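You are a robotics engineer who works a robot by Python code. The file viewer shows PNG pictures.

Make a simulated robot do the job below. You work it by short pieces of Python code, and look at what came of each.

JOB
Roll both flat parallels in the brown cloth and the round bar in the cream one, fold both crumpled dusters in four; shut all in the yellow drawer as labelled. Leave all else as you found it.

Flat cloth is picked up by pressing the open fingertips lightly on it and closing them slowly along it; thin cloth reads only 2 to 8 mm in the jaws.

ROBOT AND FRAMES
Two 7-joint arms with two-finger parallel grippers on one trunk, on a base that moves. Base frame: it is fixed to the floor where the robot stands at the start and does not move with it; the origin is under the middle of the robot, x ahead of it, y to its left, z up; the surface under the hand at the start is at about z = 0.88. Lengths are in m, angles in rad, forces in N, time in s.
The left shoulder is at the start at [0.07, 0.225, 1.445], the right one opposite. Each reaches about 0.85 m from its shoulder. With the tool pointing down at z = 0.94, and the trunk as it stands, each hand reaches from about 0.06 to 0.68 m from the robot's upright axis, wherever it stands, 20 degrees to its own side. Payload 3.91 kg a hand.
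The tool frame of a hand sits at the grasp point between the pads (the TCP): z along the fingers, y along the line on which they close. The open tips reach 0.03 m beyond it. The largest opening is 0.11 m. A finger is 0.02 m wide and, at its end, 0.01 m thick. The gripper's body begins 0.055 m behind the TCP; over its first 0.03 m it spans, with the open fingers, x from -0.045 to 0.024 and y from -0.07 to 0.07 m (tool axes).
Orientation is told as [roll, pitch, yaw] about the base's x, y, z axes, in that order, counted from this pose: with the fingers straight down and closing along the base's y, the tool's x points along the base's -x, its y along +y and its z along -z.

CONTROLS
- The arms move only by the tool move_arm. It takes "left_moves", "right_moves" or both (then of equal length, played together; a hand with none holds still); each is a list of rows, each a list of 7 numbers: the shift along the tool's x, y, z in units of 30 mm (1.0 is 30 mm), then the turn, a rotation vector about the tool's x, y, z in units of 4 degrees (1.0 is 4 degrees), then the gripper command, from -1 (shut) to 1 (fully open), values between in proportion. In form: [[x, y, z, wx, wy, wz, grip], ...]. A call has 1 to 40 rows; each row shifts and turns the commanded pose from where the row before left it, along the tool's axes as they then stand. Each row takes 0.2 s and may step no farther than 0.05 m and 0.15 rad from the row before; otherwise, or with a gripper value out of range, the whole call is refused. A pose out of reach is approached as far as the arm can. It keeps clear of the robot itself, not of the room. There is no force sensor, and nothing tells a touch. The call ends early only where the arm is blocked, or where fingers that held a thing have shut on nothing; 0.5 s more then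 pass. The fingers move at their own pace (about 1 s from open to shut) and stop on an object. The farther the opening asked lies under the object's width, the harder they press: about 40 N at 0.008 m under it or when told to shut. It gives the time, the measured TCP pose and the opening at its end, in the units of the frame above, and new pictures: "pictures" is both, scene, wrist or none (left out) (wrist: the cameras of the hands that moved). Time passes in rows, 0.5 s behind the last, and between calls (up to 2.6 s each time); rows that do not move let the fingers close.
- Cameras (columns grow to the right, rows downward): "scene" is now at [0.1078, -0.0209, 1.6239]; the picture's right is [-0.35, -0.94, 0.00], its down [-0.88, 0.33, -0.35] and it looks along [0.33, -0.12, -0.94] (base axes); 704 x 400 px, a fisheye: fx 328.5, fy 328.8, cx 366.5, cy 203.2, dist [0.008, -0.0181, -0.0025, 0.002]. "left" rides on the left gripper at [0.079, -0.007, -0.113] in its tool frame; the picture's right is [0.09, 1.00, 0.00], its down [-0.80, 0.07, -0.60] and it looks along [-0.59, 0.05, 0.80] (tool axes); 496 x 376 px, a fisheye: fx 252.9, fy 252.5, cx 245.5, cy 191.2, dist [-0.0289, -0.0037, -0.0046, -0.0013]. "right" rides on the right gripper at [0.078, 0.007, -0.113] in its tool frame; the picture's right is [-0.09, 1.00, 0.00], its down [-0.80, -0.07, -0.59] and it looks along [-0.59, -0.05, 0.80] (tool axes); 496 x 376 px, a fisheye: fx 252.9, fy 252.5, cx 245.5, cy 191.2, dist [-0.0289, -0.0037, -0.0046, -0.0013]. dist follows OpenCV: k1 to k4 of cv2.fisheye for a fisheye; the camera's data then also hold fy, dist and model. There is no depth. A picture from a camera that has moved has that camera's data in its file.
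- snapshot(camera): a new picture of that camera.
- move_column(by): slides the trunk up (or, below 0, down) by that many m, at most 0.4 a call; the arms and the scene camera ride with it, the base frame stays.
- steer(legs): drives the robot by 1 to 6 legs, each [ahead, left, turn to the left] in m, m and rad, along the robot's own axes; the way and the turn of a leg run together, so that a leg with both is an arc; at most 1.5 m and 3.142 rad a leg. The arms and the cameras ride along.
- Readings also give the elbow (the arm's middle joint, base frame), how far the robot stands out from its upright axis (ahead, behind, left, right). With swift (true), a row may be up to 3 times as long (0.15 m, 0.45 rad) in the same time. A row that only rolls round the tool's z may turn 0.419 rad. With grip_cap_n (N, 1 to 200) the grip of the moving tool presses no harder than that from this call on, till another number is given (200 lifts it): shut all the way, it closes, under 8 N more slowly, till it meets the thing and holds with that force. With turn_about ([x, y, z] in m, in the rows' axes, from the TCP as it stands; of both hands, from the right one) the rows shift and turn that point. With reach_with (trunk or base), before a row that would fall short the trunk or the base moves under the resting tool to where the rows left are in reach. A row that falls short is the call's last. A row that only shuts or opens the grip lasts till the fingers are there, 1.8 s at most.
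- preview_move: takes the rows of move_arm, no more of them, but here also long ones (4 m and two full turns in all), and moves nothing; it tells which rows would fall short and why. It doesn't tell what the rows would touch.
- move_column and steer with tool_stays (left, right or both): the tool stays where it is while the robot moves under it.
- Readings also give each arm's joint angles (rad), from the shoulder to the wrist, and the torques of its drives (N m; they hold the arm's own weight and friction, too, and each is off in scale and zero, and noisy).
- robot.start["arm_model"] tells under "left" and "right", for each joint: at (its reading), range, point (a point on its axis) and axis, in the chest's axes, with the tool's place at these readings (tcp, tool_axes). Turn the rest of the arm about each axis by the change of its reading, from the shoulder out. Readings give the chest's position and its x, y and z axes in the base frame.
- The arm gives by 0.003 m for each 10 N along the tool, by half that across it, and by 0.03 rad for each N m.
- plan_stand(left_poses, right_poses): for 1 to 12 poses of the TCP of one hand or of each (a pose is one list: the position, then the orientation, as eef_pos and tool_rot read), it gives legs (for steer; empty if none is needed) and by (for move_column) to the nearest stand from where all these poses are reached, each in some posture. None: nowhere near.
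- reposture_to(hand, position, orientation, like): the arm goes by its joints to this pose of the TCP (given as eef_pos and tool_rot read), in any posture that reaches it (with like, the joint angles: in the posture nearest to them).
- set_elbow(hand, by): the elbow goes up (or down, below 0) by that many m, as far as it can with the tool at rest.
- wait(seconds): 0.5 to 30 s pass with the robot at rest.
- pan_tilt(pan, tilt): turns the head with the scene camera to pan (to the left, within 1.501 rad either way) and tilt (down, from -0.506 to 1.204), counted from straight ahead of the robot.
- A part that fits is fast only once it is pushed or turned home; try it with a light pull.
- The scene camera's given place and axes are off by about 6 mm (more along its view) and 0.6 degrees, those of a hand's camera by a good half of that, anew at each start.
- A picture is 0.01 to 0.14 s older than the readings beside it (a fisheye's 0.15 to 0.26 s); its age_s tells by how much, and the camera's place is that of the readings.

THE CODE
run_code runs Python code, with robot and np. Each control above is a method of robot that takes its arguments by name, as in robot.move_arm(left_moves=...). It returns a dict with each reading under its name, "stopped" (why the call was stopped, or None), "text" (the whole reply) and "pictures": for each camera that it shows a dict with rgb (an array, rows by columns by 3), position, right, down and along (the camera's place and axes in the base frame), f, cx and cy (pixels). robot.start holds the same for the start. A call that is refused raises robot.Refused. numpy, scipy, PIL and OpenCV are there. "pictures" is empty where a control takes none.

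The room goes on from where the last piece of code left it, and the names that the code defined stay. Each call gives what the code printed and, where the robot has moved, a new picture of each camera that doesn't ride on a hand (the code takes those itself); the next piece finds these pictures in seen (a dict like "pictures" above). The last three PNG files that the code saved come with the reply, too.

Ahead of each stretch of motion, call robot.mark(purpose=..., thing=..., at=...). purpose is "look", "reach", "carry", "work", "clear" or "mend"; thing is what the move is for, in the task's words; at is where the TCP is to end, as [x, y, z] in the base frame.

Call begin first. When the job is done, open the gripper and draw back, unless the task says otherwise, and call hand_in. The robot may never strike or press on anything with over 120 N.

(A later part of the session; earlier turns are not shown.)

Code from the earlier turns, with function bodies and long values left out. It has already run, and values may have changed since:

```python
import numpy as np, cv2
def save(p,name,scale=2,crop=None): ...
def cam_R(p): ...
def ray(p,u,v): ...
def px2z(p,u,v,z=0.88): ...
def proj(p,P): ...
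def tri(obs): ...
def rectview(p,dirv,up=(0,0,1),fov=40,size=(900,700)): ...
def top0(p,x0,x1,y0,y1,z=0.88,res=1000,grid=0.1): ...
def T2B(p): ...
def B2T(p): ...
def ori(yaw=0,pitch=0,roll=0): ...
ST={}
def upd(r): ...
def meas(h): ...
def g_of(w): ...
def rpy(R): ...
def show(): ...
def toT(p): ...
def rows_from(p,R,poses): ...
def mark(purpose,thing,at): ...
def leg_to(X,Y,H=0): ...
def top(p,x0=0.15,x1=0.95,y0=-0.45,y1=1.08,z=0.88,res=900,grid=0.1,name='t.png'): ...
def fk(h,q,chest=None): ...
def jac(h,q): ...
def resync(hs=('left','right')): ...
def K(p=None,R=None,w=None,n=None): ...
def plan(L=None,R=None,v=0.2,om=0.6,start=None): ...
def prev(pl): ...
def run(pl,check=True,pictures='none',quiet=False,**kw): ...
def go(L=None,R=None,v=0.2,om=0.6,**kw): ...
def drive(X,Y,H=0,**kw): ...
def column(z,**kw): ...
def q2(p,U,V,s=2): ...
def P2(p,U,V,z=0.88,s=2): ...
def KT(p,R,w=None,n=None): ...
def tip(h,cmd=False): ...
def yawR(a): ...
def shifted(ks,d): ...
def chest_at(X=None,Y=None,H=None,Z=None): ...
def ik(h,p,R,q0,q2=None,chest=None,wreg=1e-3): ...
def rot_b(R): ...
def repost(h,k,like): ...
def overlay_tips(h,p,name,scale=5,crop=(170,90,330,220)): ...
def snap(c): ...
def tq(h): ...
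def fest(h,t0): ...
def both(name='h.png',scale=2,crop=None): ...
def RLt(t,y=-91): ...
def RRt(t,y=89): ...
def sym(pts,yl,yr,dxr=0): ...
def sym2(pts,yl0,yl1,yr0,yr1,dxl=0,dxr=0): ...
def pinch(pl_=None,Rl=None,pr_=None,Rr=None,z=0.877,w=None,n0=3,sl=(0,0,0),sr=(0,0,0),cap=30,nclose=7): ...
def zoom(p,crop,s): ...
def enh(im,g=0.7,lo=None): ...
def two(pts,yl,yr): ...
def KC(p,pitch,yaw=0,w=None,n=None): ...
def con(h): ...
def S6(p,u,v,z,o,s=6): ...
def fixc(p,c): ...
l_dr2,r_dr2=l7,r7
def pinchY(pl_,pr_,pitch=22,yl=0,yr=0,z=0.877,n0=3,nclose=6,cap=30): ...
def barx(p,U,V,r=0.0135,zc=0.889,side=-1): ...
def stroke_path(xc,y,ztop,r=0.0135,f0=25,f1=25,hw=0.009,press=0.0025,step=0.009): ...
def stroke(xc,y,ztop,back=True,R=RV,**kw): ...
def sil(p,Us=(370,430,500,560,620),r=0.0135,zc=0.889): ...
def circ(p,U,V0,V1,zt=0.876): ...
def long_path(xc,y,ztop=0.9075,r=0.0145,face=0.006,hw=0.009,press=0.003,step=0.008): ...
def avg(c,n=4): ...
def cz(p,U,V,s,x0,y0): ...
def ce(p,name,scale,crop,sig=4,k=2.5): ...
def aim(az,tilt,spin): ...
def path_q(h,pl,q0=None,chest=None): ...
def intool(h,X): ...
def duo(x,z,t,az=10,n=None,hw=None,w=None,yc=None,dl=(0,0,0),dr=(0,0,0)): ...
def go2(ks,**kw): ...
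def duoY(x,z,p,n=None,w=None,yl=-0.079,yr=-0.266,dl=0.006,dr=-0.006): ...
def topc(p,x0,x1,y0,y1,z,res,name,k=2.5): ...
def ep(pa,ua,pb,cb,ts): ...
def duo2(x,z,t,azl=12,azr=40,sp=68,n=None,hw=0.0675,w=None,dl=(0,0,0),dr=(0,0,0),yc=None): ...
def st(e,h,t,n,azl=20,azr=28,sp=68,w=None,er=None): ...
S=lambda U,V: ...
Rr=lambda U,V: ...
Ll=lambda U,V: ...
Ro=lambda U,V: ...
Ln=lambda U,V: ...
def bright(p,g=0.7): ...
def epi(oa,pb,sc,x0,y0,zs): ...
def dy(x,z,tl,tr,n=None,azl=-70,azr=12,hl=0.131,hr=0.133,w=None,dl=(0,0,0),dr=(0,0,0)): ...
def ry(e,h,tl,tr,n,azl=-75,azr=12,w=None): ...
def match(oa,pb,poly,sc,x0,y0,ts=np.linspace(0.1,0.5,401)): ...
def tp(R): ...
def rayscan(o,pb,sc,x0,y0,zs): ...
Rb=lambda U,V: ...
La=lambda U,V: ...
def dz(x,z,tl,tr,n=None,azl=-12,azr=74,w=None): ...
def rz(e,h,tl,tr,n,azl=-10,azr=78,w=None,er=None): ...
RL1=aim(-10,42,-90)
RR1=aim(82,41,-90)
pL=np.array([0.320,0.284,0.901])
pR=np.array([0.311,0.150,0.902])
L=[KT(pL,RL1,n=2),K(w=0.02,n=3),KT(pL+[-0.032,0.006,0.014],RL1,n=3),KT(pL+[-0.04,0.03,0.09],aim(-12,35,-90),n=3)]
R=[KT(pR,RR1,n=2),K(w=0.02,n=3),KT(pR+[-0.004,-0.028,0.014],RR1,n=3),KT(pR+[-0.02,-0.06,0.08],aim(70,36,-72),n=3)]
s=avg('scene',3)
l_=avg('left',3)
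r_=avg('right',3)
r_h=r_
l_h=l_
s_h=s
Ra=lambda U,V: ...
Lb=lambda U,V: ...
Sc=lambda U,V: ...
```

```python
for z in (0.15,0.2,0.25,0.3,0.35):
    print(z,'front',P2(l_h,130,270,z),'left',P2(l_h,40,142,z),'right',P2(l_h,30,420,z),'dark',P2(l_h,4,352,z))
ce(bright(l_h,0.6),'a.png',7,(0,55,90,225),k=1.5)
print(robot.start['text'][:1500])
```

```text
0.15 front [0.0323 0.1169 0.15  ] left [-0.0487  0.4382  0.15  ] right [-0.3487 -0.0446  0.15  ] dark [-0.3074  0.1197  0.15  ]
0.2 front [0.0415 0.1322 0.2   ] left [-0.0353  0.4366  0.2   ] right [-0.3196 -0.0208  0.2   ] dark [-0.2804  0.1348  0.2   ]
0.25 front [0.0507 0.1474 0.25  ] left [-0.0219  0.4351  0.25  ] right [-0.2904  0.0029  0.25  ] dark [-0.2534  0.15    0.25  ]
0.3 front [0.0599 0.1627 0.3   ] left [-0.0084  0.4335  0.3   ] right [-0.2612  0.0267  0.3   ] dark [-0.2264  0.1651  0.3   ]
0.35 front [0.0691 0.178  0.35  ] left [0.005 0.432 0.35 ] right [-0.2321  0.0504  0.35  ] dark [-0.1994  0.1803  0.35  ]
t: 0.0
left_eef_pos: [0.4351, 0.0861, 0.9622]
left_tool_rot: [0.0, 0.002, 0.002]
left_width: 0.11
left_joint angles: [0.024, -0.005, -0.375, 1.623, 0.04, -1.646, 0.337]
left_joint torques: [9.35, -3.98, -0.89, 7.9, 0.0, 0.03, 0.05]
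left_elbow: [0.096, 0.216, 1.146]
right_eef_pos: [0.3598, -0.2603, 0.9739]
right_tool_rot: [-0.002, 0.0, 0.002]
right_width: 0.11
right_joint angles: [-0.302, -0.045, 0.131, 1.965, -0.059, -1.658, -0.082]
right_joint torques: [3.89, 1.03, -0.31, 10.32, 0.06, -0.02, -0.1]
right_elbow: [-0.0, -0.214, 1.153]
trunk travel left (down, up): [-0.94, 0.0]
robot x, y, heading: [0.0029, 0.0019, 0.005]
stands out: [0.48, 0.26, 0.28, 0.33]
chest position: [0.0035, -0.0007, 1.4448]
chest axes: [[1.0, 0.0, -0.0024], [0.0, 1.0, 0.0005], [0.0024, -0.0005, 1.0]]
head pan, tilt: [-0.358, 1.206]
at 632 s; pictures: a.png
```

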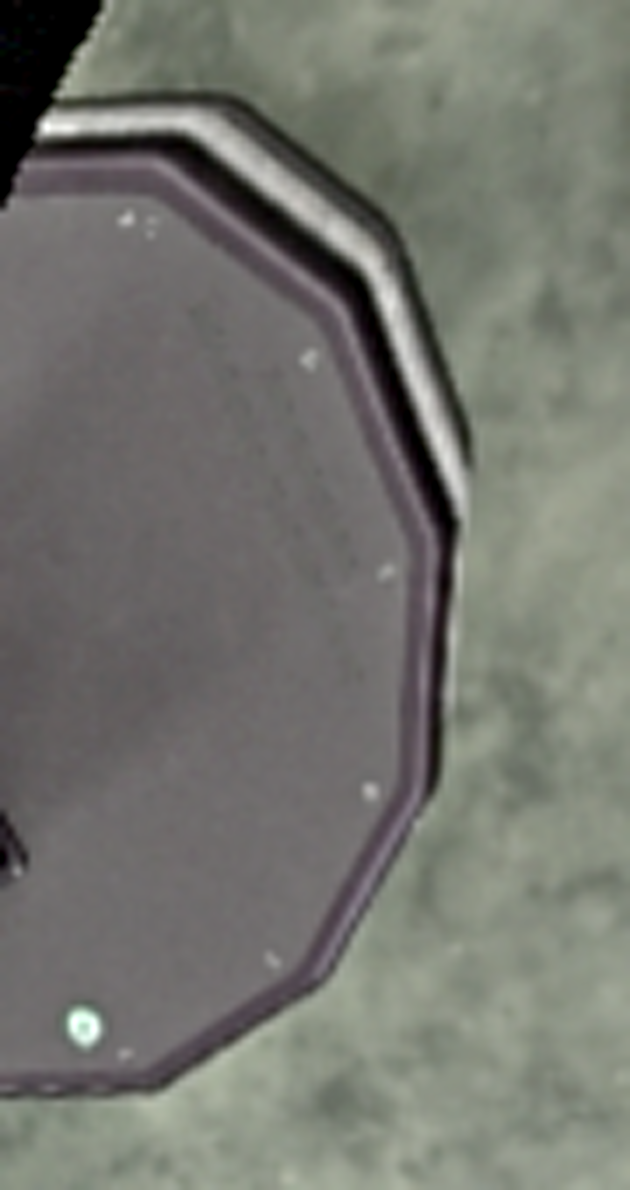

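```python
mark('reach','pink duster: middle of its outer fold',(0.572,-0.133,0.91))
drive(0.02,-0.02)
RP=RRt(0,81)
R=[KT((0.545,-0.15,0.965),aim(45,18,0),0.034,n=6),KT((0.573,-0.134,0.925),RP,n=6)]
pl=plan(None,R,om=0.7); print(len(pl['right']),prev(pl))
r=run(pl); show()
l_=avg('left',3); r_=avg('right',3); both('h.png'); ce(r_,'a.png',5,(150,20,400,220),k=1.8)
```

```text
stopped None
13 every row is in reach
right err mm [ 2.6 -0.7 -1.1] rot 0.22 w 0.0335 tq [14.82, -0.32, 6.07, -2.86, 0.11, -0.04, -0.06]
left [0.4833 0.0762 1.0152] rpy [  34.9    0.  -101.4] w 0.0198 q [0.485, 0.773, -1.136, 1.944, -0.435, -1.031, -0.072] elb [0.21 0.4  1.25]
right [ 0.5756 -0.1347  0.9539] rpy [-0.  -0.2 81.1] w 0.0335 q [1.372, 0.197, -2.108, 0.986, -0.972, 0.133, 1.038] elb [ 0.38 -0.29  1.38]
t 636.9 robot [ 0.021 -0.019] -0.003 chest z 1.4442 stopped None
at 637 s; pictures: scene, h.png, a.png
```

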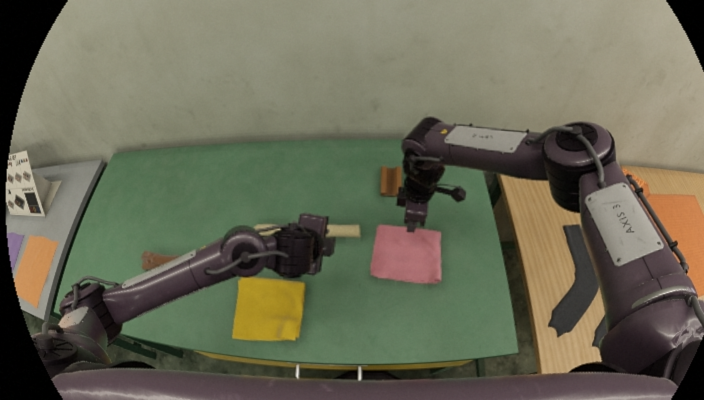

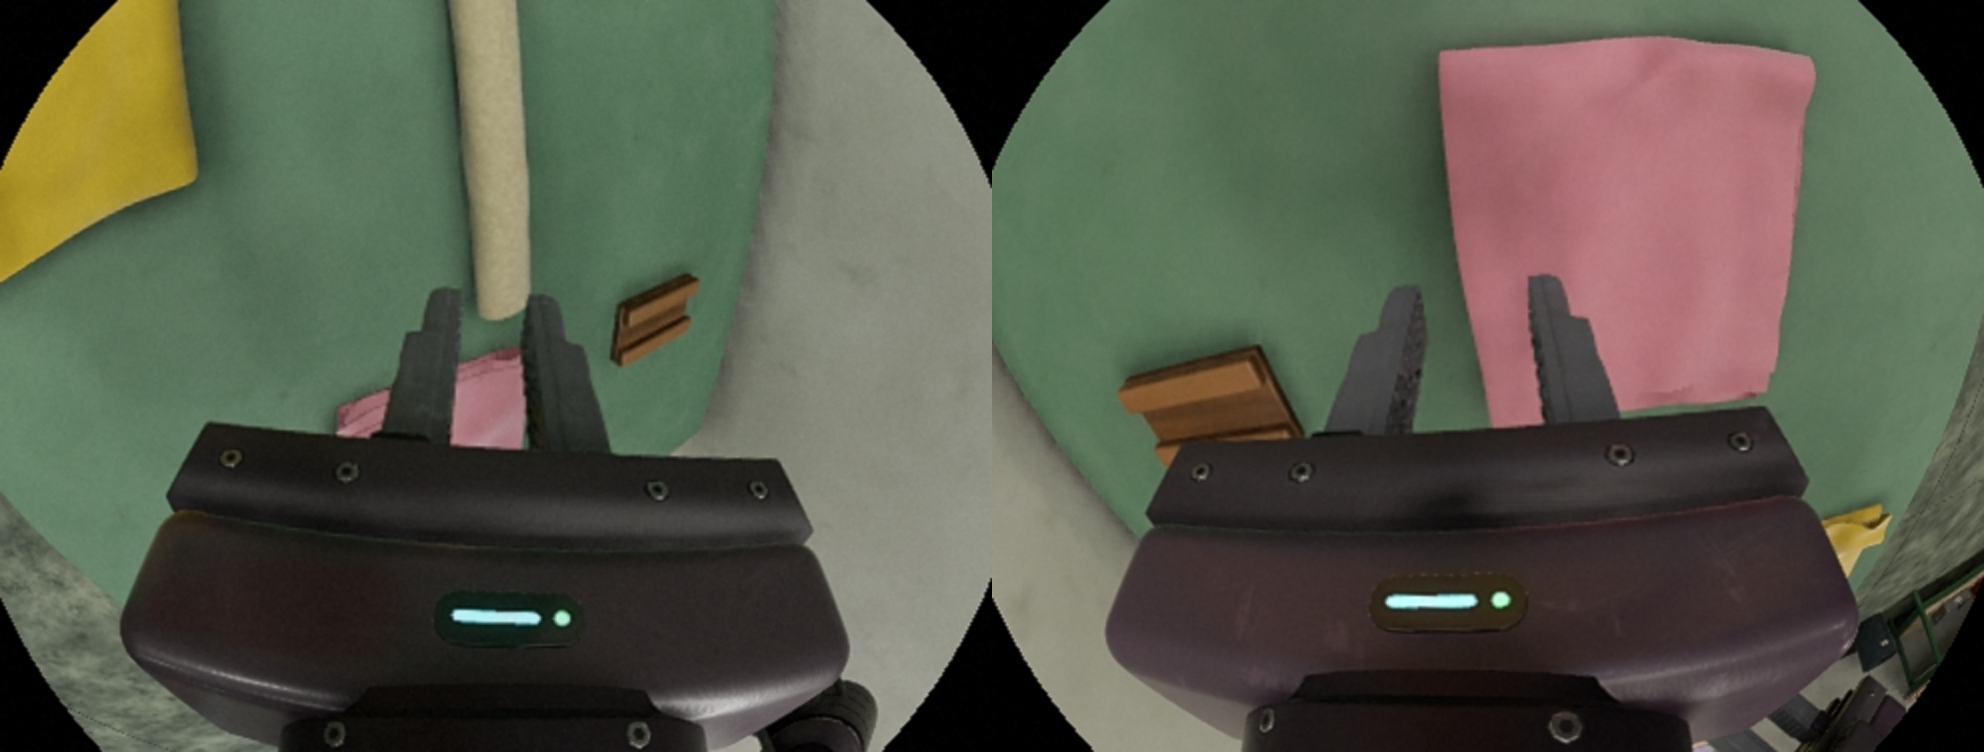

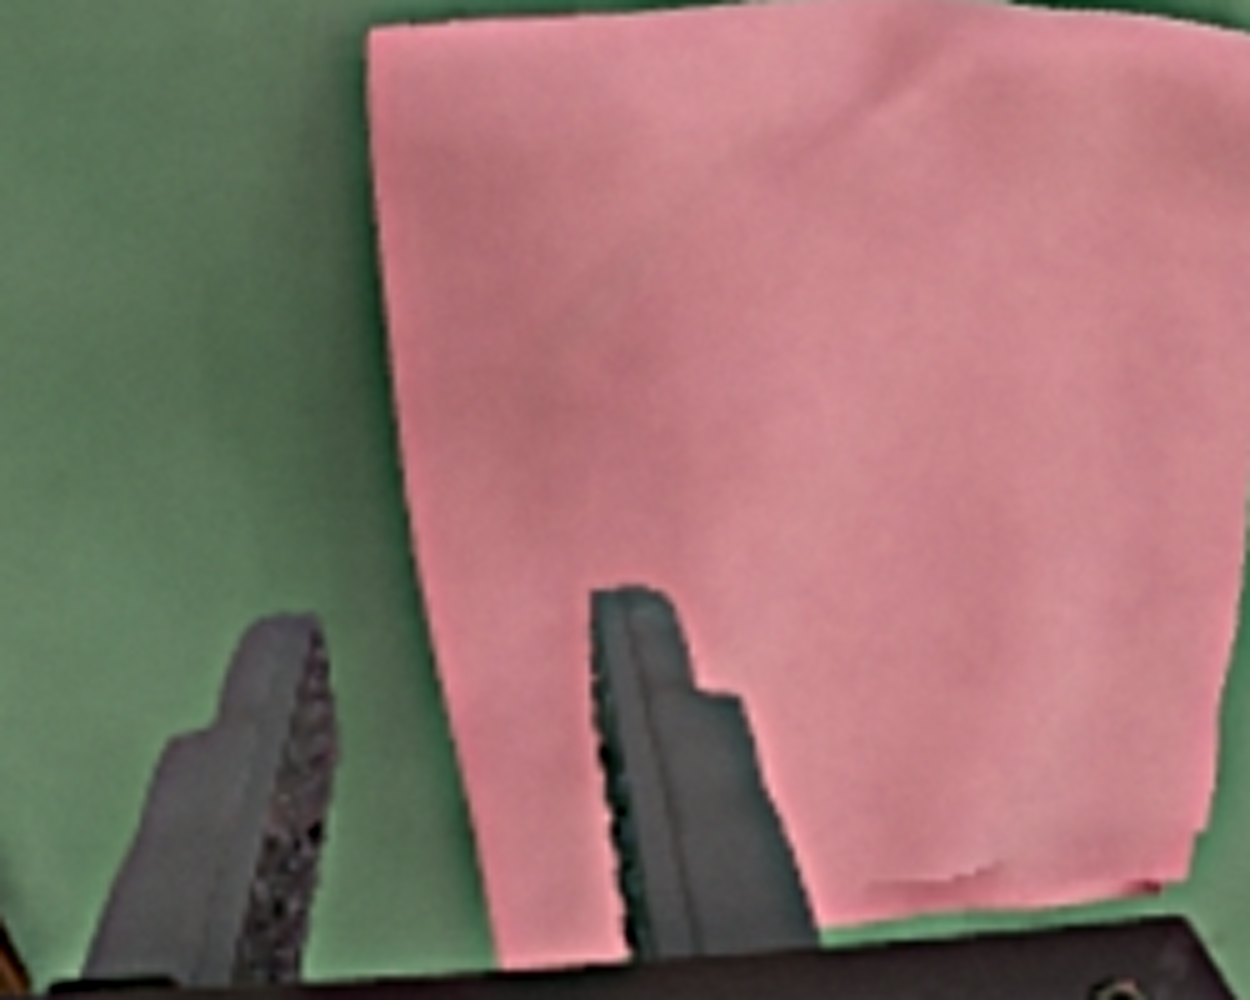

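```python
Rb=lambda U,V: cz(r_,U,V,5,150,20)
pts=np.array([px2z(*Rb(*uv),0.887) for uv in [(368,32),(385,300),(412,540),(455,750),(498,965)]]); print(np.round(pts,4))
print(P2(r_,1815-992,68,0.888),P2(r_,1768-992,392,0.882))
```

```text
[[ 0.5683 -0.2155  0.887 ]
 [ 0.5763 -0.1764  0.887 ]
 [ 0.5823 -0.1387  0.887 ]
 [ 0.5853 -0.0999  0.887 ]
 [ 0.5893 -0.0506  0.887 ]]
[ 0.4234 -0.1959  0.888 ] [ 0.4411 -0.0291  0.882 ]
at 637 s; pictures: none, as the robot has not moved
```

```python
RP=RRt(-5,82); u_=np.array([np.cos(np.radians(-8)),np.sin(np.radians(-8)),0])
a=np.array([0.583,-0.133,0.880])-0.0135*u_
go(None,[KT(a+[0,0,0.018],RP,n=3),KT(a,RP,n=3),K(w=0.030,n=1),KT(a-0.012*u_+[0,0,-0.001],RP,0.0,n=9),K(n=2),KT(a-0.018*u_+[0,0,0.05],RRt(0,82),n=5)],grip_cap_n=40)
l_=avg('left',3); r_=avg('right',3); both('h.png'); ce(r_,'a.png',5,(150,20,400,220),k=1.8); s=avg('scene',3); ce(s,'c.png',10,(355,200,460,295),k=2)
```

```text
right err mm [ 2.8 -2.3 -2.1] rot 0.32 w 0.0034 tq [14.49, 0.45, 6.61, -1.69, 0.08, -0.01, -0.09]
at 643 s; pictures: scene, h.png, a.png, c.png
```

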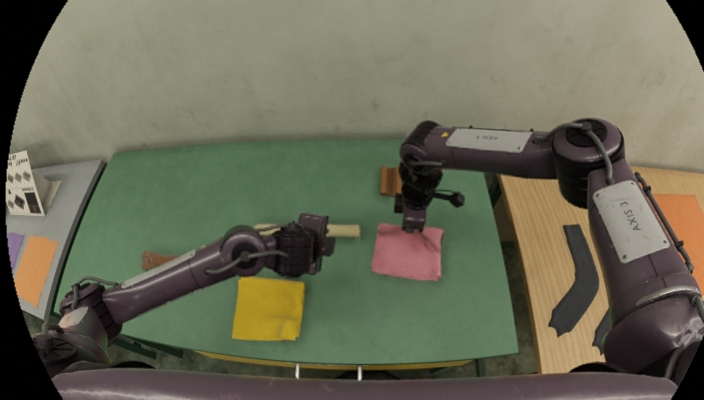

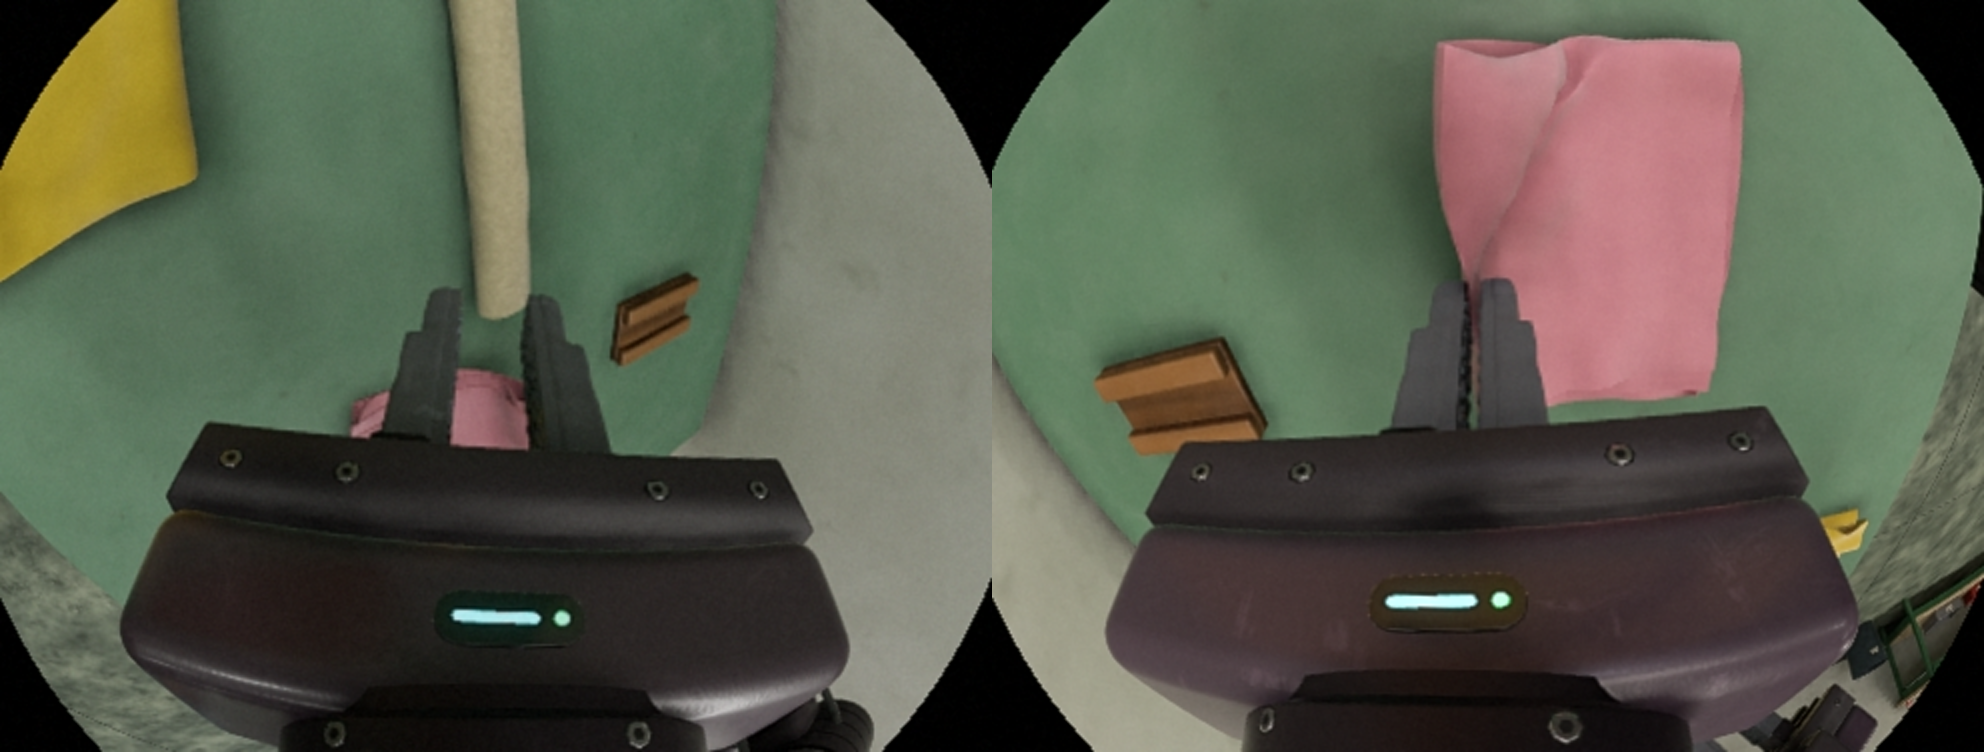

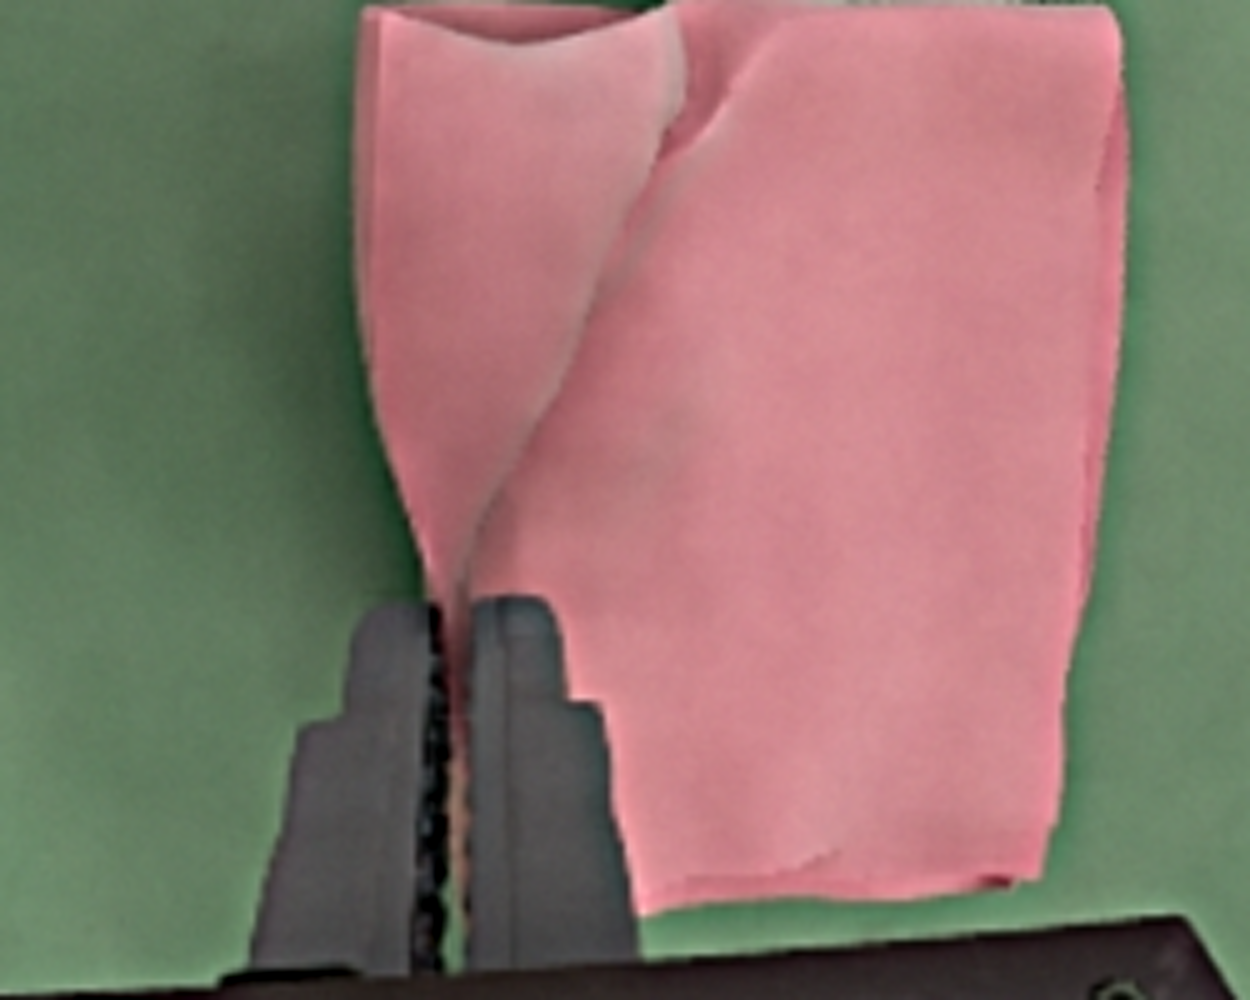

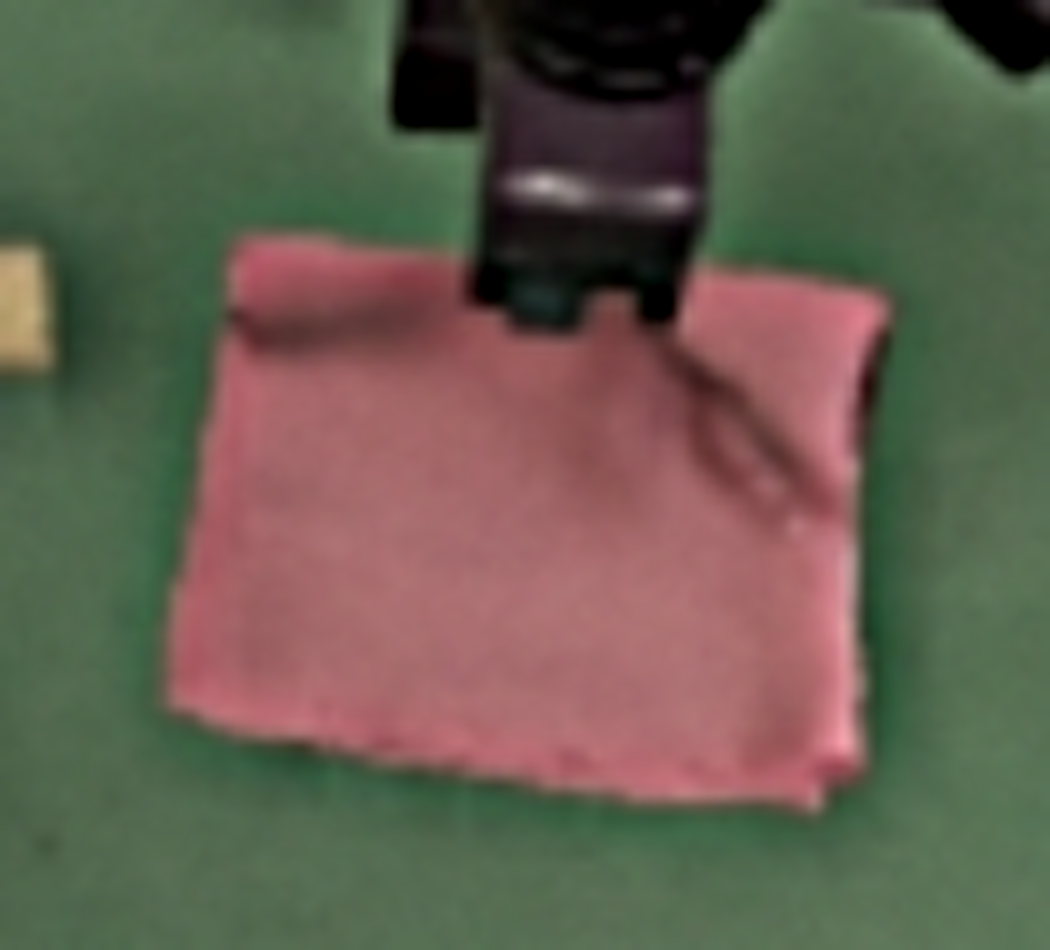

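```python
mark('carry','pink duster: to the drawer',(0.48,-0.15,1.09))
resync(['right'])
go([KT((0.47,0.07,0.985),aim(-15,42,-90),n=5),KT((0.45,0.075,0.99),aim(-18,50,-90),0.035,n=6)],[KT((0.525,-0.130,0.985),RRt(0,82),n=5),KT((0.49,-0.135,1.06),RRt(0,84),n=6)])
l_=avg('left',2); r_=avg('right',2); both('h.png'); s=avg('scene',3); ce(s,'c.png',9,(350,195,470,305),k=2); ce(r_,'a.png',5,(150,0,400,220),k=1.8); show()
```

```text
left err mm [ 3.1 -2.6 -1.4] rot 0.15 w 0.0359 tq [7.67, 2.32, 3.99, 5.92, 1.19, 0.43, -0.01]
right err mm [-0.7  0.1  0.2] rot 0.24 w 0.0034 tq [12.97, 0.39, 8.7, -1.28, 0.04, 0.05, -0.12]
left [0.4312 0.0795 1.0079] rpy [  50.1    0.1 -108.1] w 0.0359 q [0.534, 0.909, -1.667, 2.025, 0.585, -0.792, -0.681] elb [0.19 0.43 1.27]
right [ 0.4893 -0.1349  1.0902] rpy [-0.1 -0.1 83.8] w 0.0034 q [1.66, 0.496, -1.991, 1.7, -1.182, 0.026, 1.299] elb [ 0.36 -0.37  1.46]
t 646.7 robot [ 0.021 -0.02 ] -0.003 chest z 1.4473 stopped None
at 648 s; pictures: scene, h.png, c.png, a.png
```

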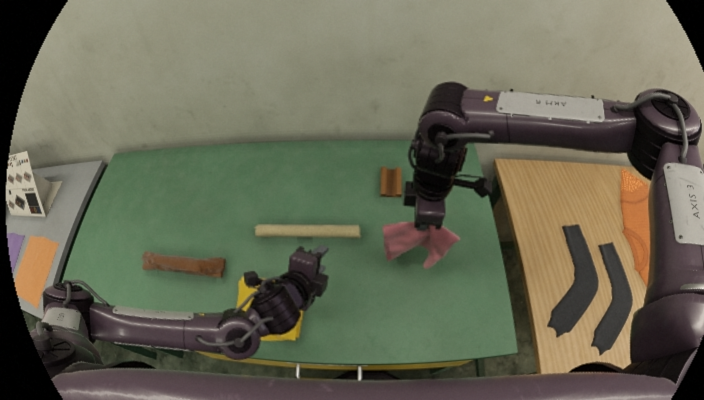

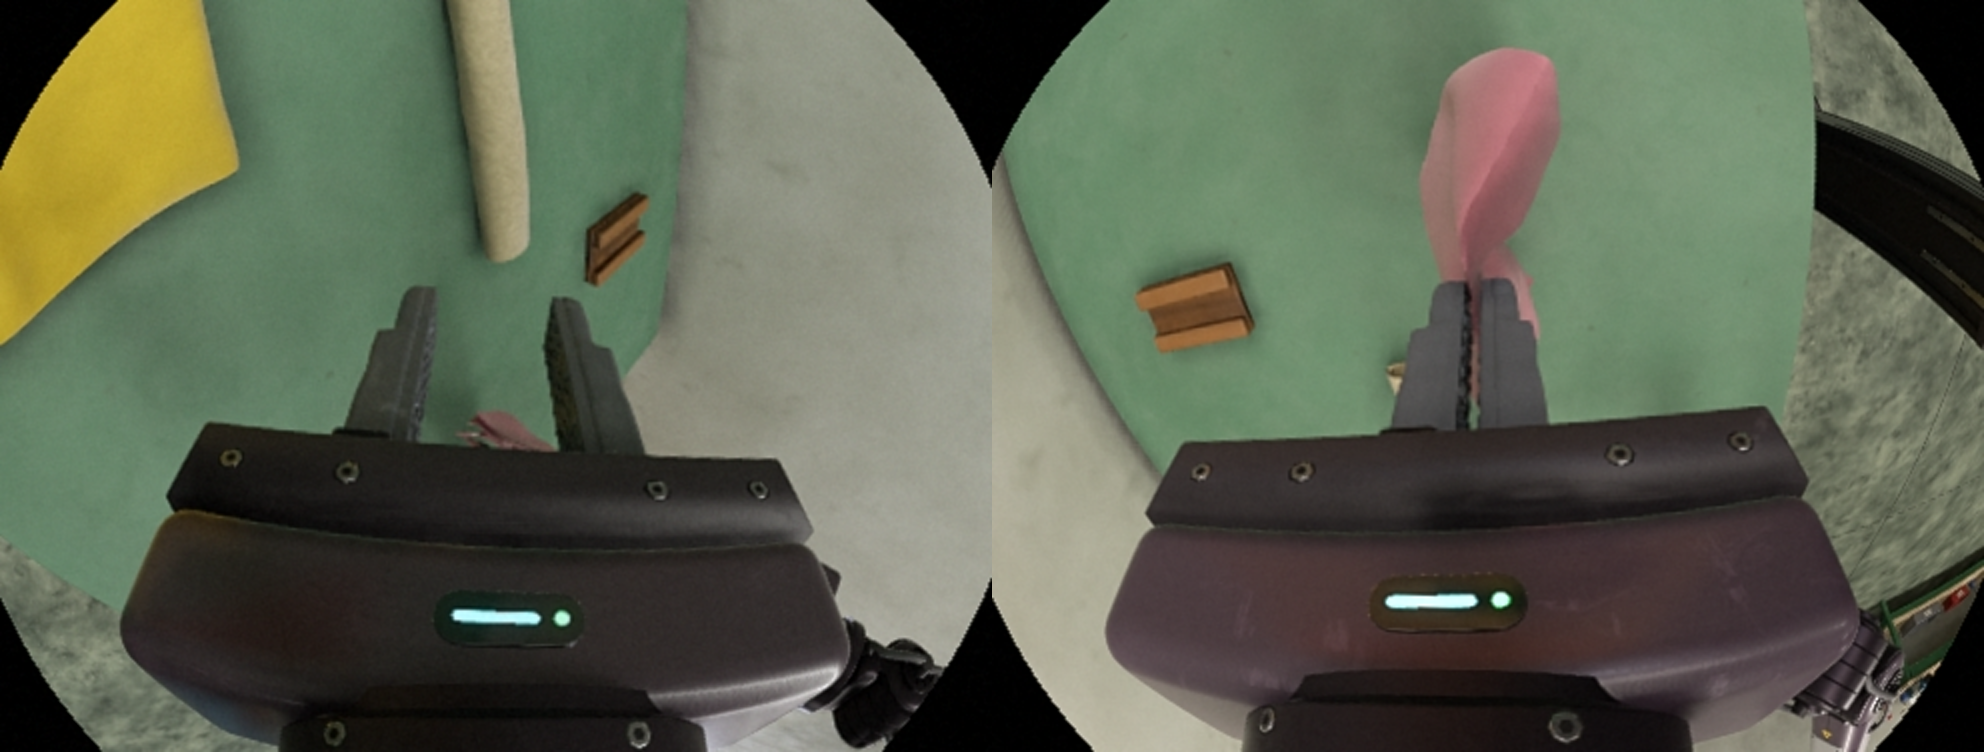

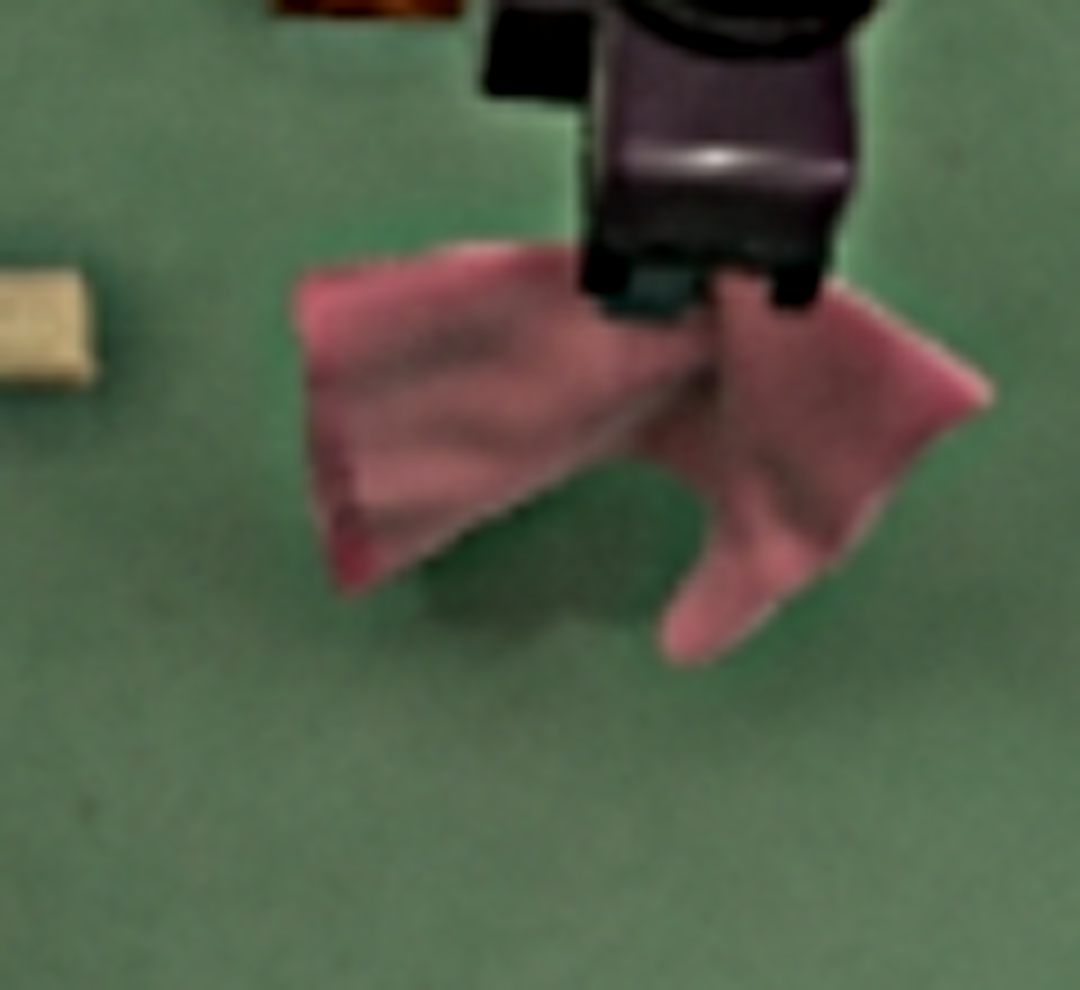

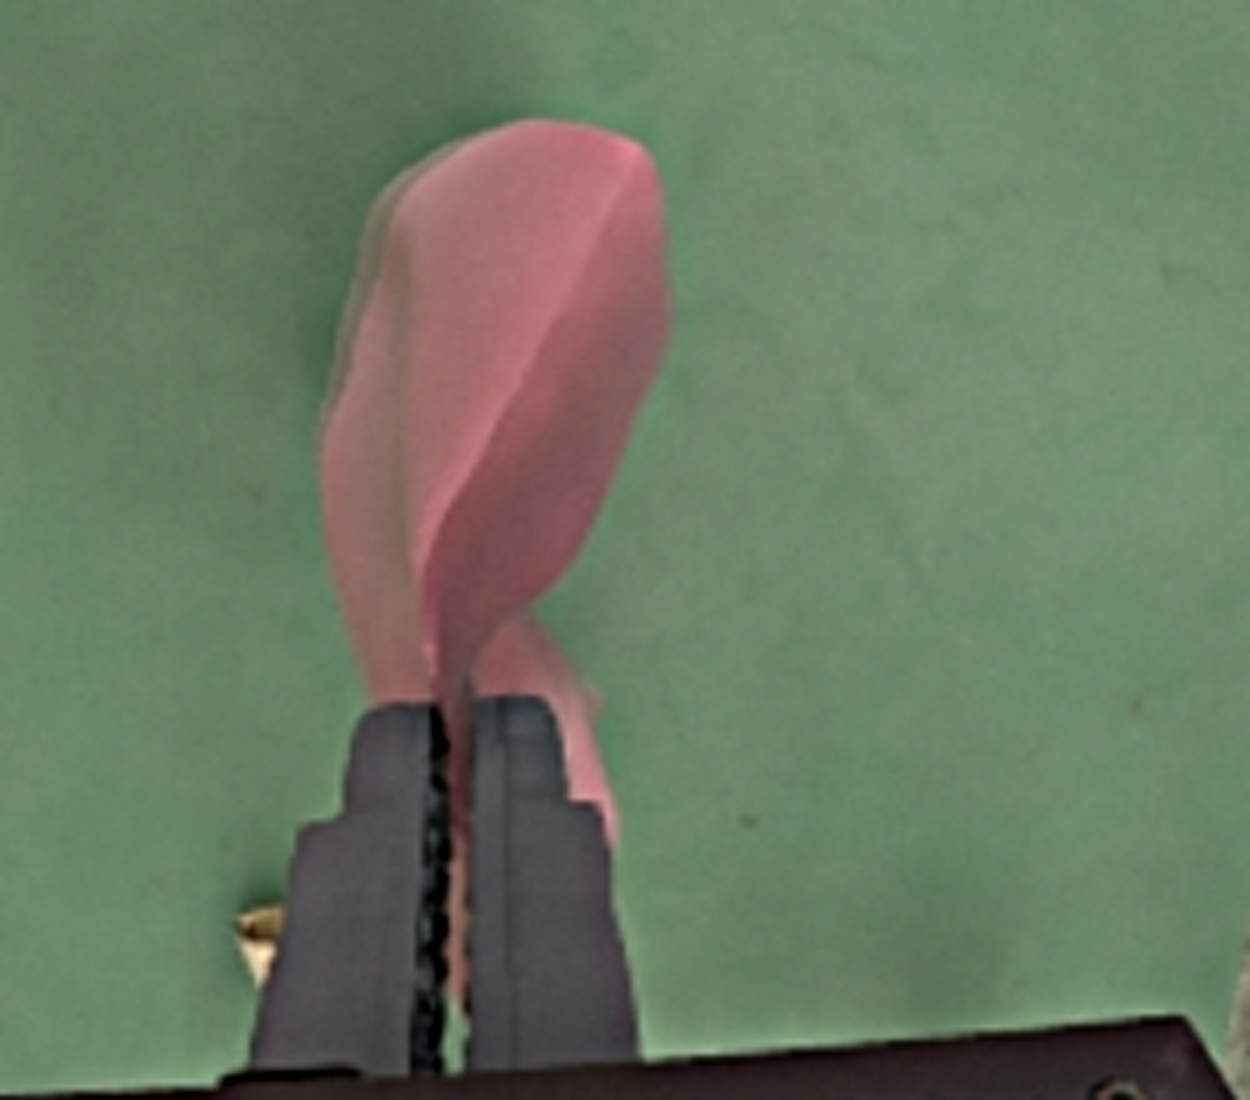

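```python
mark('reach','yellow drawer: handle',(0.19,0.078,0.78))
drive(-0.45,-0.05)
r=column(1.295,tool_stays='right'); print(r['stopped']); show()
s=avg('scene',3); l_,r_=both('h.png')
RH=aim(0,52,-90); HB=np.array([0.204,0.078,0.767]); TH_=HB+0.012*RH[:,2]
pl=plan([KT(TH_-0.07*RH[:,2],RH,0.034),KT(TH_,RH),KT(TH_-[0.36,0,0],RH)]); print(len(pl['left']),prev(pl))
```

```text
stopped None
None
left [-0.0484  0.0513  0.8563] rpy [  49.9    0.  -107.4] w 0.0359 q [0.538, 0.915, -1.667, 2.028, 0.576, -0.792, -0.674] elb [-0.29  0.4   1.12]
right [ 0.0128 -0.1631  1.0914] rpy [-0.1 -0.1 84.5] w 0.0034 q [1.932, 0.546, -1.826, 1.798, -1.436, 0.281, 1.335] elb [-0.13 -0.42  1.38]
t 655.0 robot [-0.454 -0.055] 0.008 chest z 1.2954 stopped None
28 every row is in reach
at 655 s; pictures: scene, h.png
```

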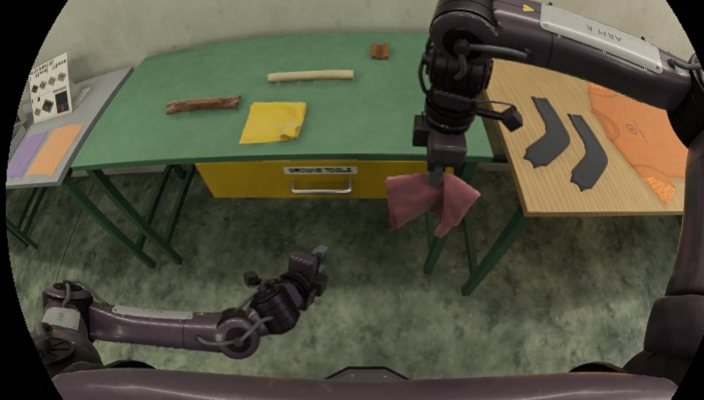

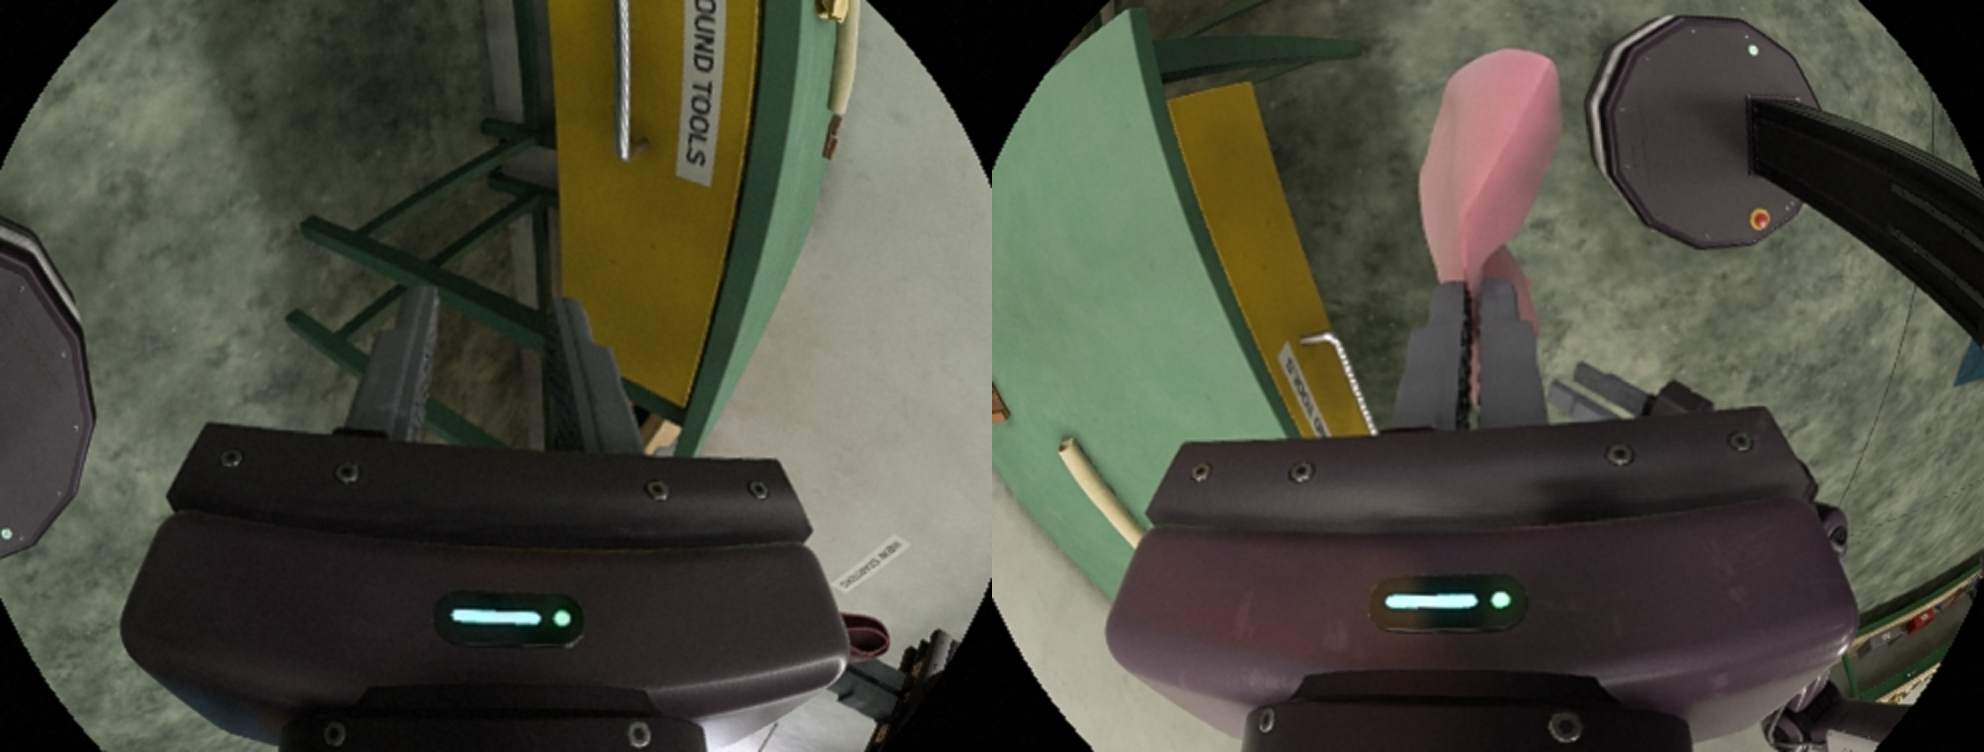

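```python
print('R foot',tri([q2(l_,646,148),q2(r_,1303-992,341)]))
print('R corner',tri([q2(l_,625,157),q2(r_,1331-992,338)]))
print('front top right',tri([q2(l_,686,403),q2(r_,1168-992,99)]))
print('table corner',tri([q2(l_,687,425),q2(r_,1162-992,82)]))
def onX(ob,X):
    d=ray(*ob); o=np.array(ob[0]['position']); return np.round(o+d*(X-o[0])/d[0],4)
print('bottom',onX(q2(r_,1252-992,83),0.241),onX(q2(l_,558,170),0.241),'top',onX(q2(l_,742,170),0.241),'bar',onX(q2(l_,622,60),0.204))
print('column',P2(r_,1748-992,97,0.29),P2(r_,1752-992,172,0.29),'platform front',P2(r_,1603-992,130,0.29))
```

```text
R foot (array([ 0.22984002, -0.0021727 ,  0.77046057]), [array([0.1, 0. ]), array([0., 0.])])
R corner (array([0.19772431, 0.000984  , 0.76896028]), [array([ 0.4, -0.2]), array([ 0.2, -0.3])])
front top right (array([ 0.24001996, -0.28230866,  0.84145953]), [array([-1.7,  1.4]), array([-2. ,  2.5])])
table corner (array([ 0.22967176, -0.29838223,  0.85432786]), [array([-0.6,  0.5]), array([-0.8,  0.9])])
bottom [ 0.241  -0.2803  0.6581] [ 0.241  -0.052   0.6783] top [ 0.241  -0.0002  0.846 ] bar [0.204  0.0742 0.7623]
column [-0.509  -0.1288  0.29  ] [-0.5133  0.0298  0.29  ] platform front [-0.2028 -0.0726  0.29  ]
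at 655 s; pictures: none, as the robot has not moved
```

```python
HB=np.array([0.200,0.078,0.767]); TH_=HB+0.012*RH[:,2]
resync()
go([KT(TH_-0.06*RH[:,2],RH,0.034)])
l_2=avg('left',3); r_2=avg('right',3); both('h.png'); ce(l_2,'a.png',5,(150,0,400,230),k=1.4)
```

```text
left err mm [ 0.3 -0.9 -1.1] rot 0.16 w 0.0359 tq [13.86, 0.75, 5.9, 4.39, 1.28, 0.36, 0.05]
at 658 s; pictures: scene, h.png, a.png
```

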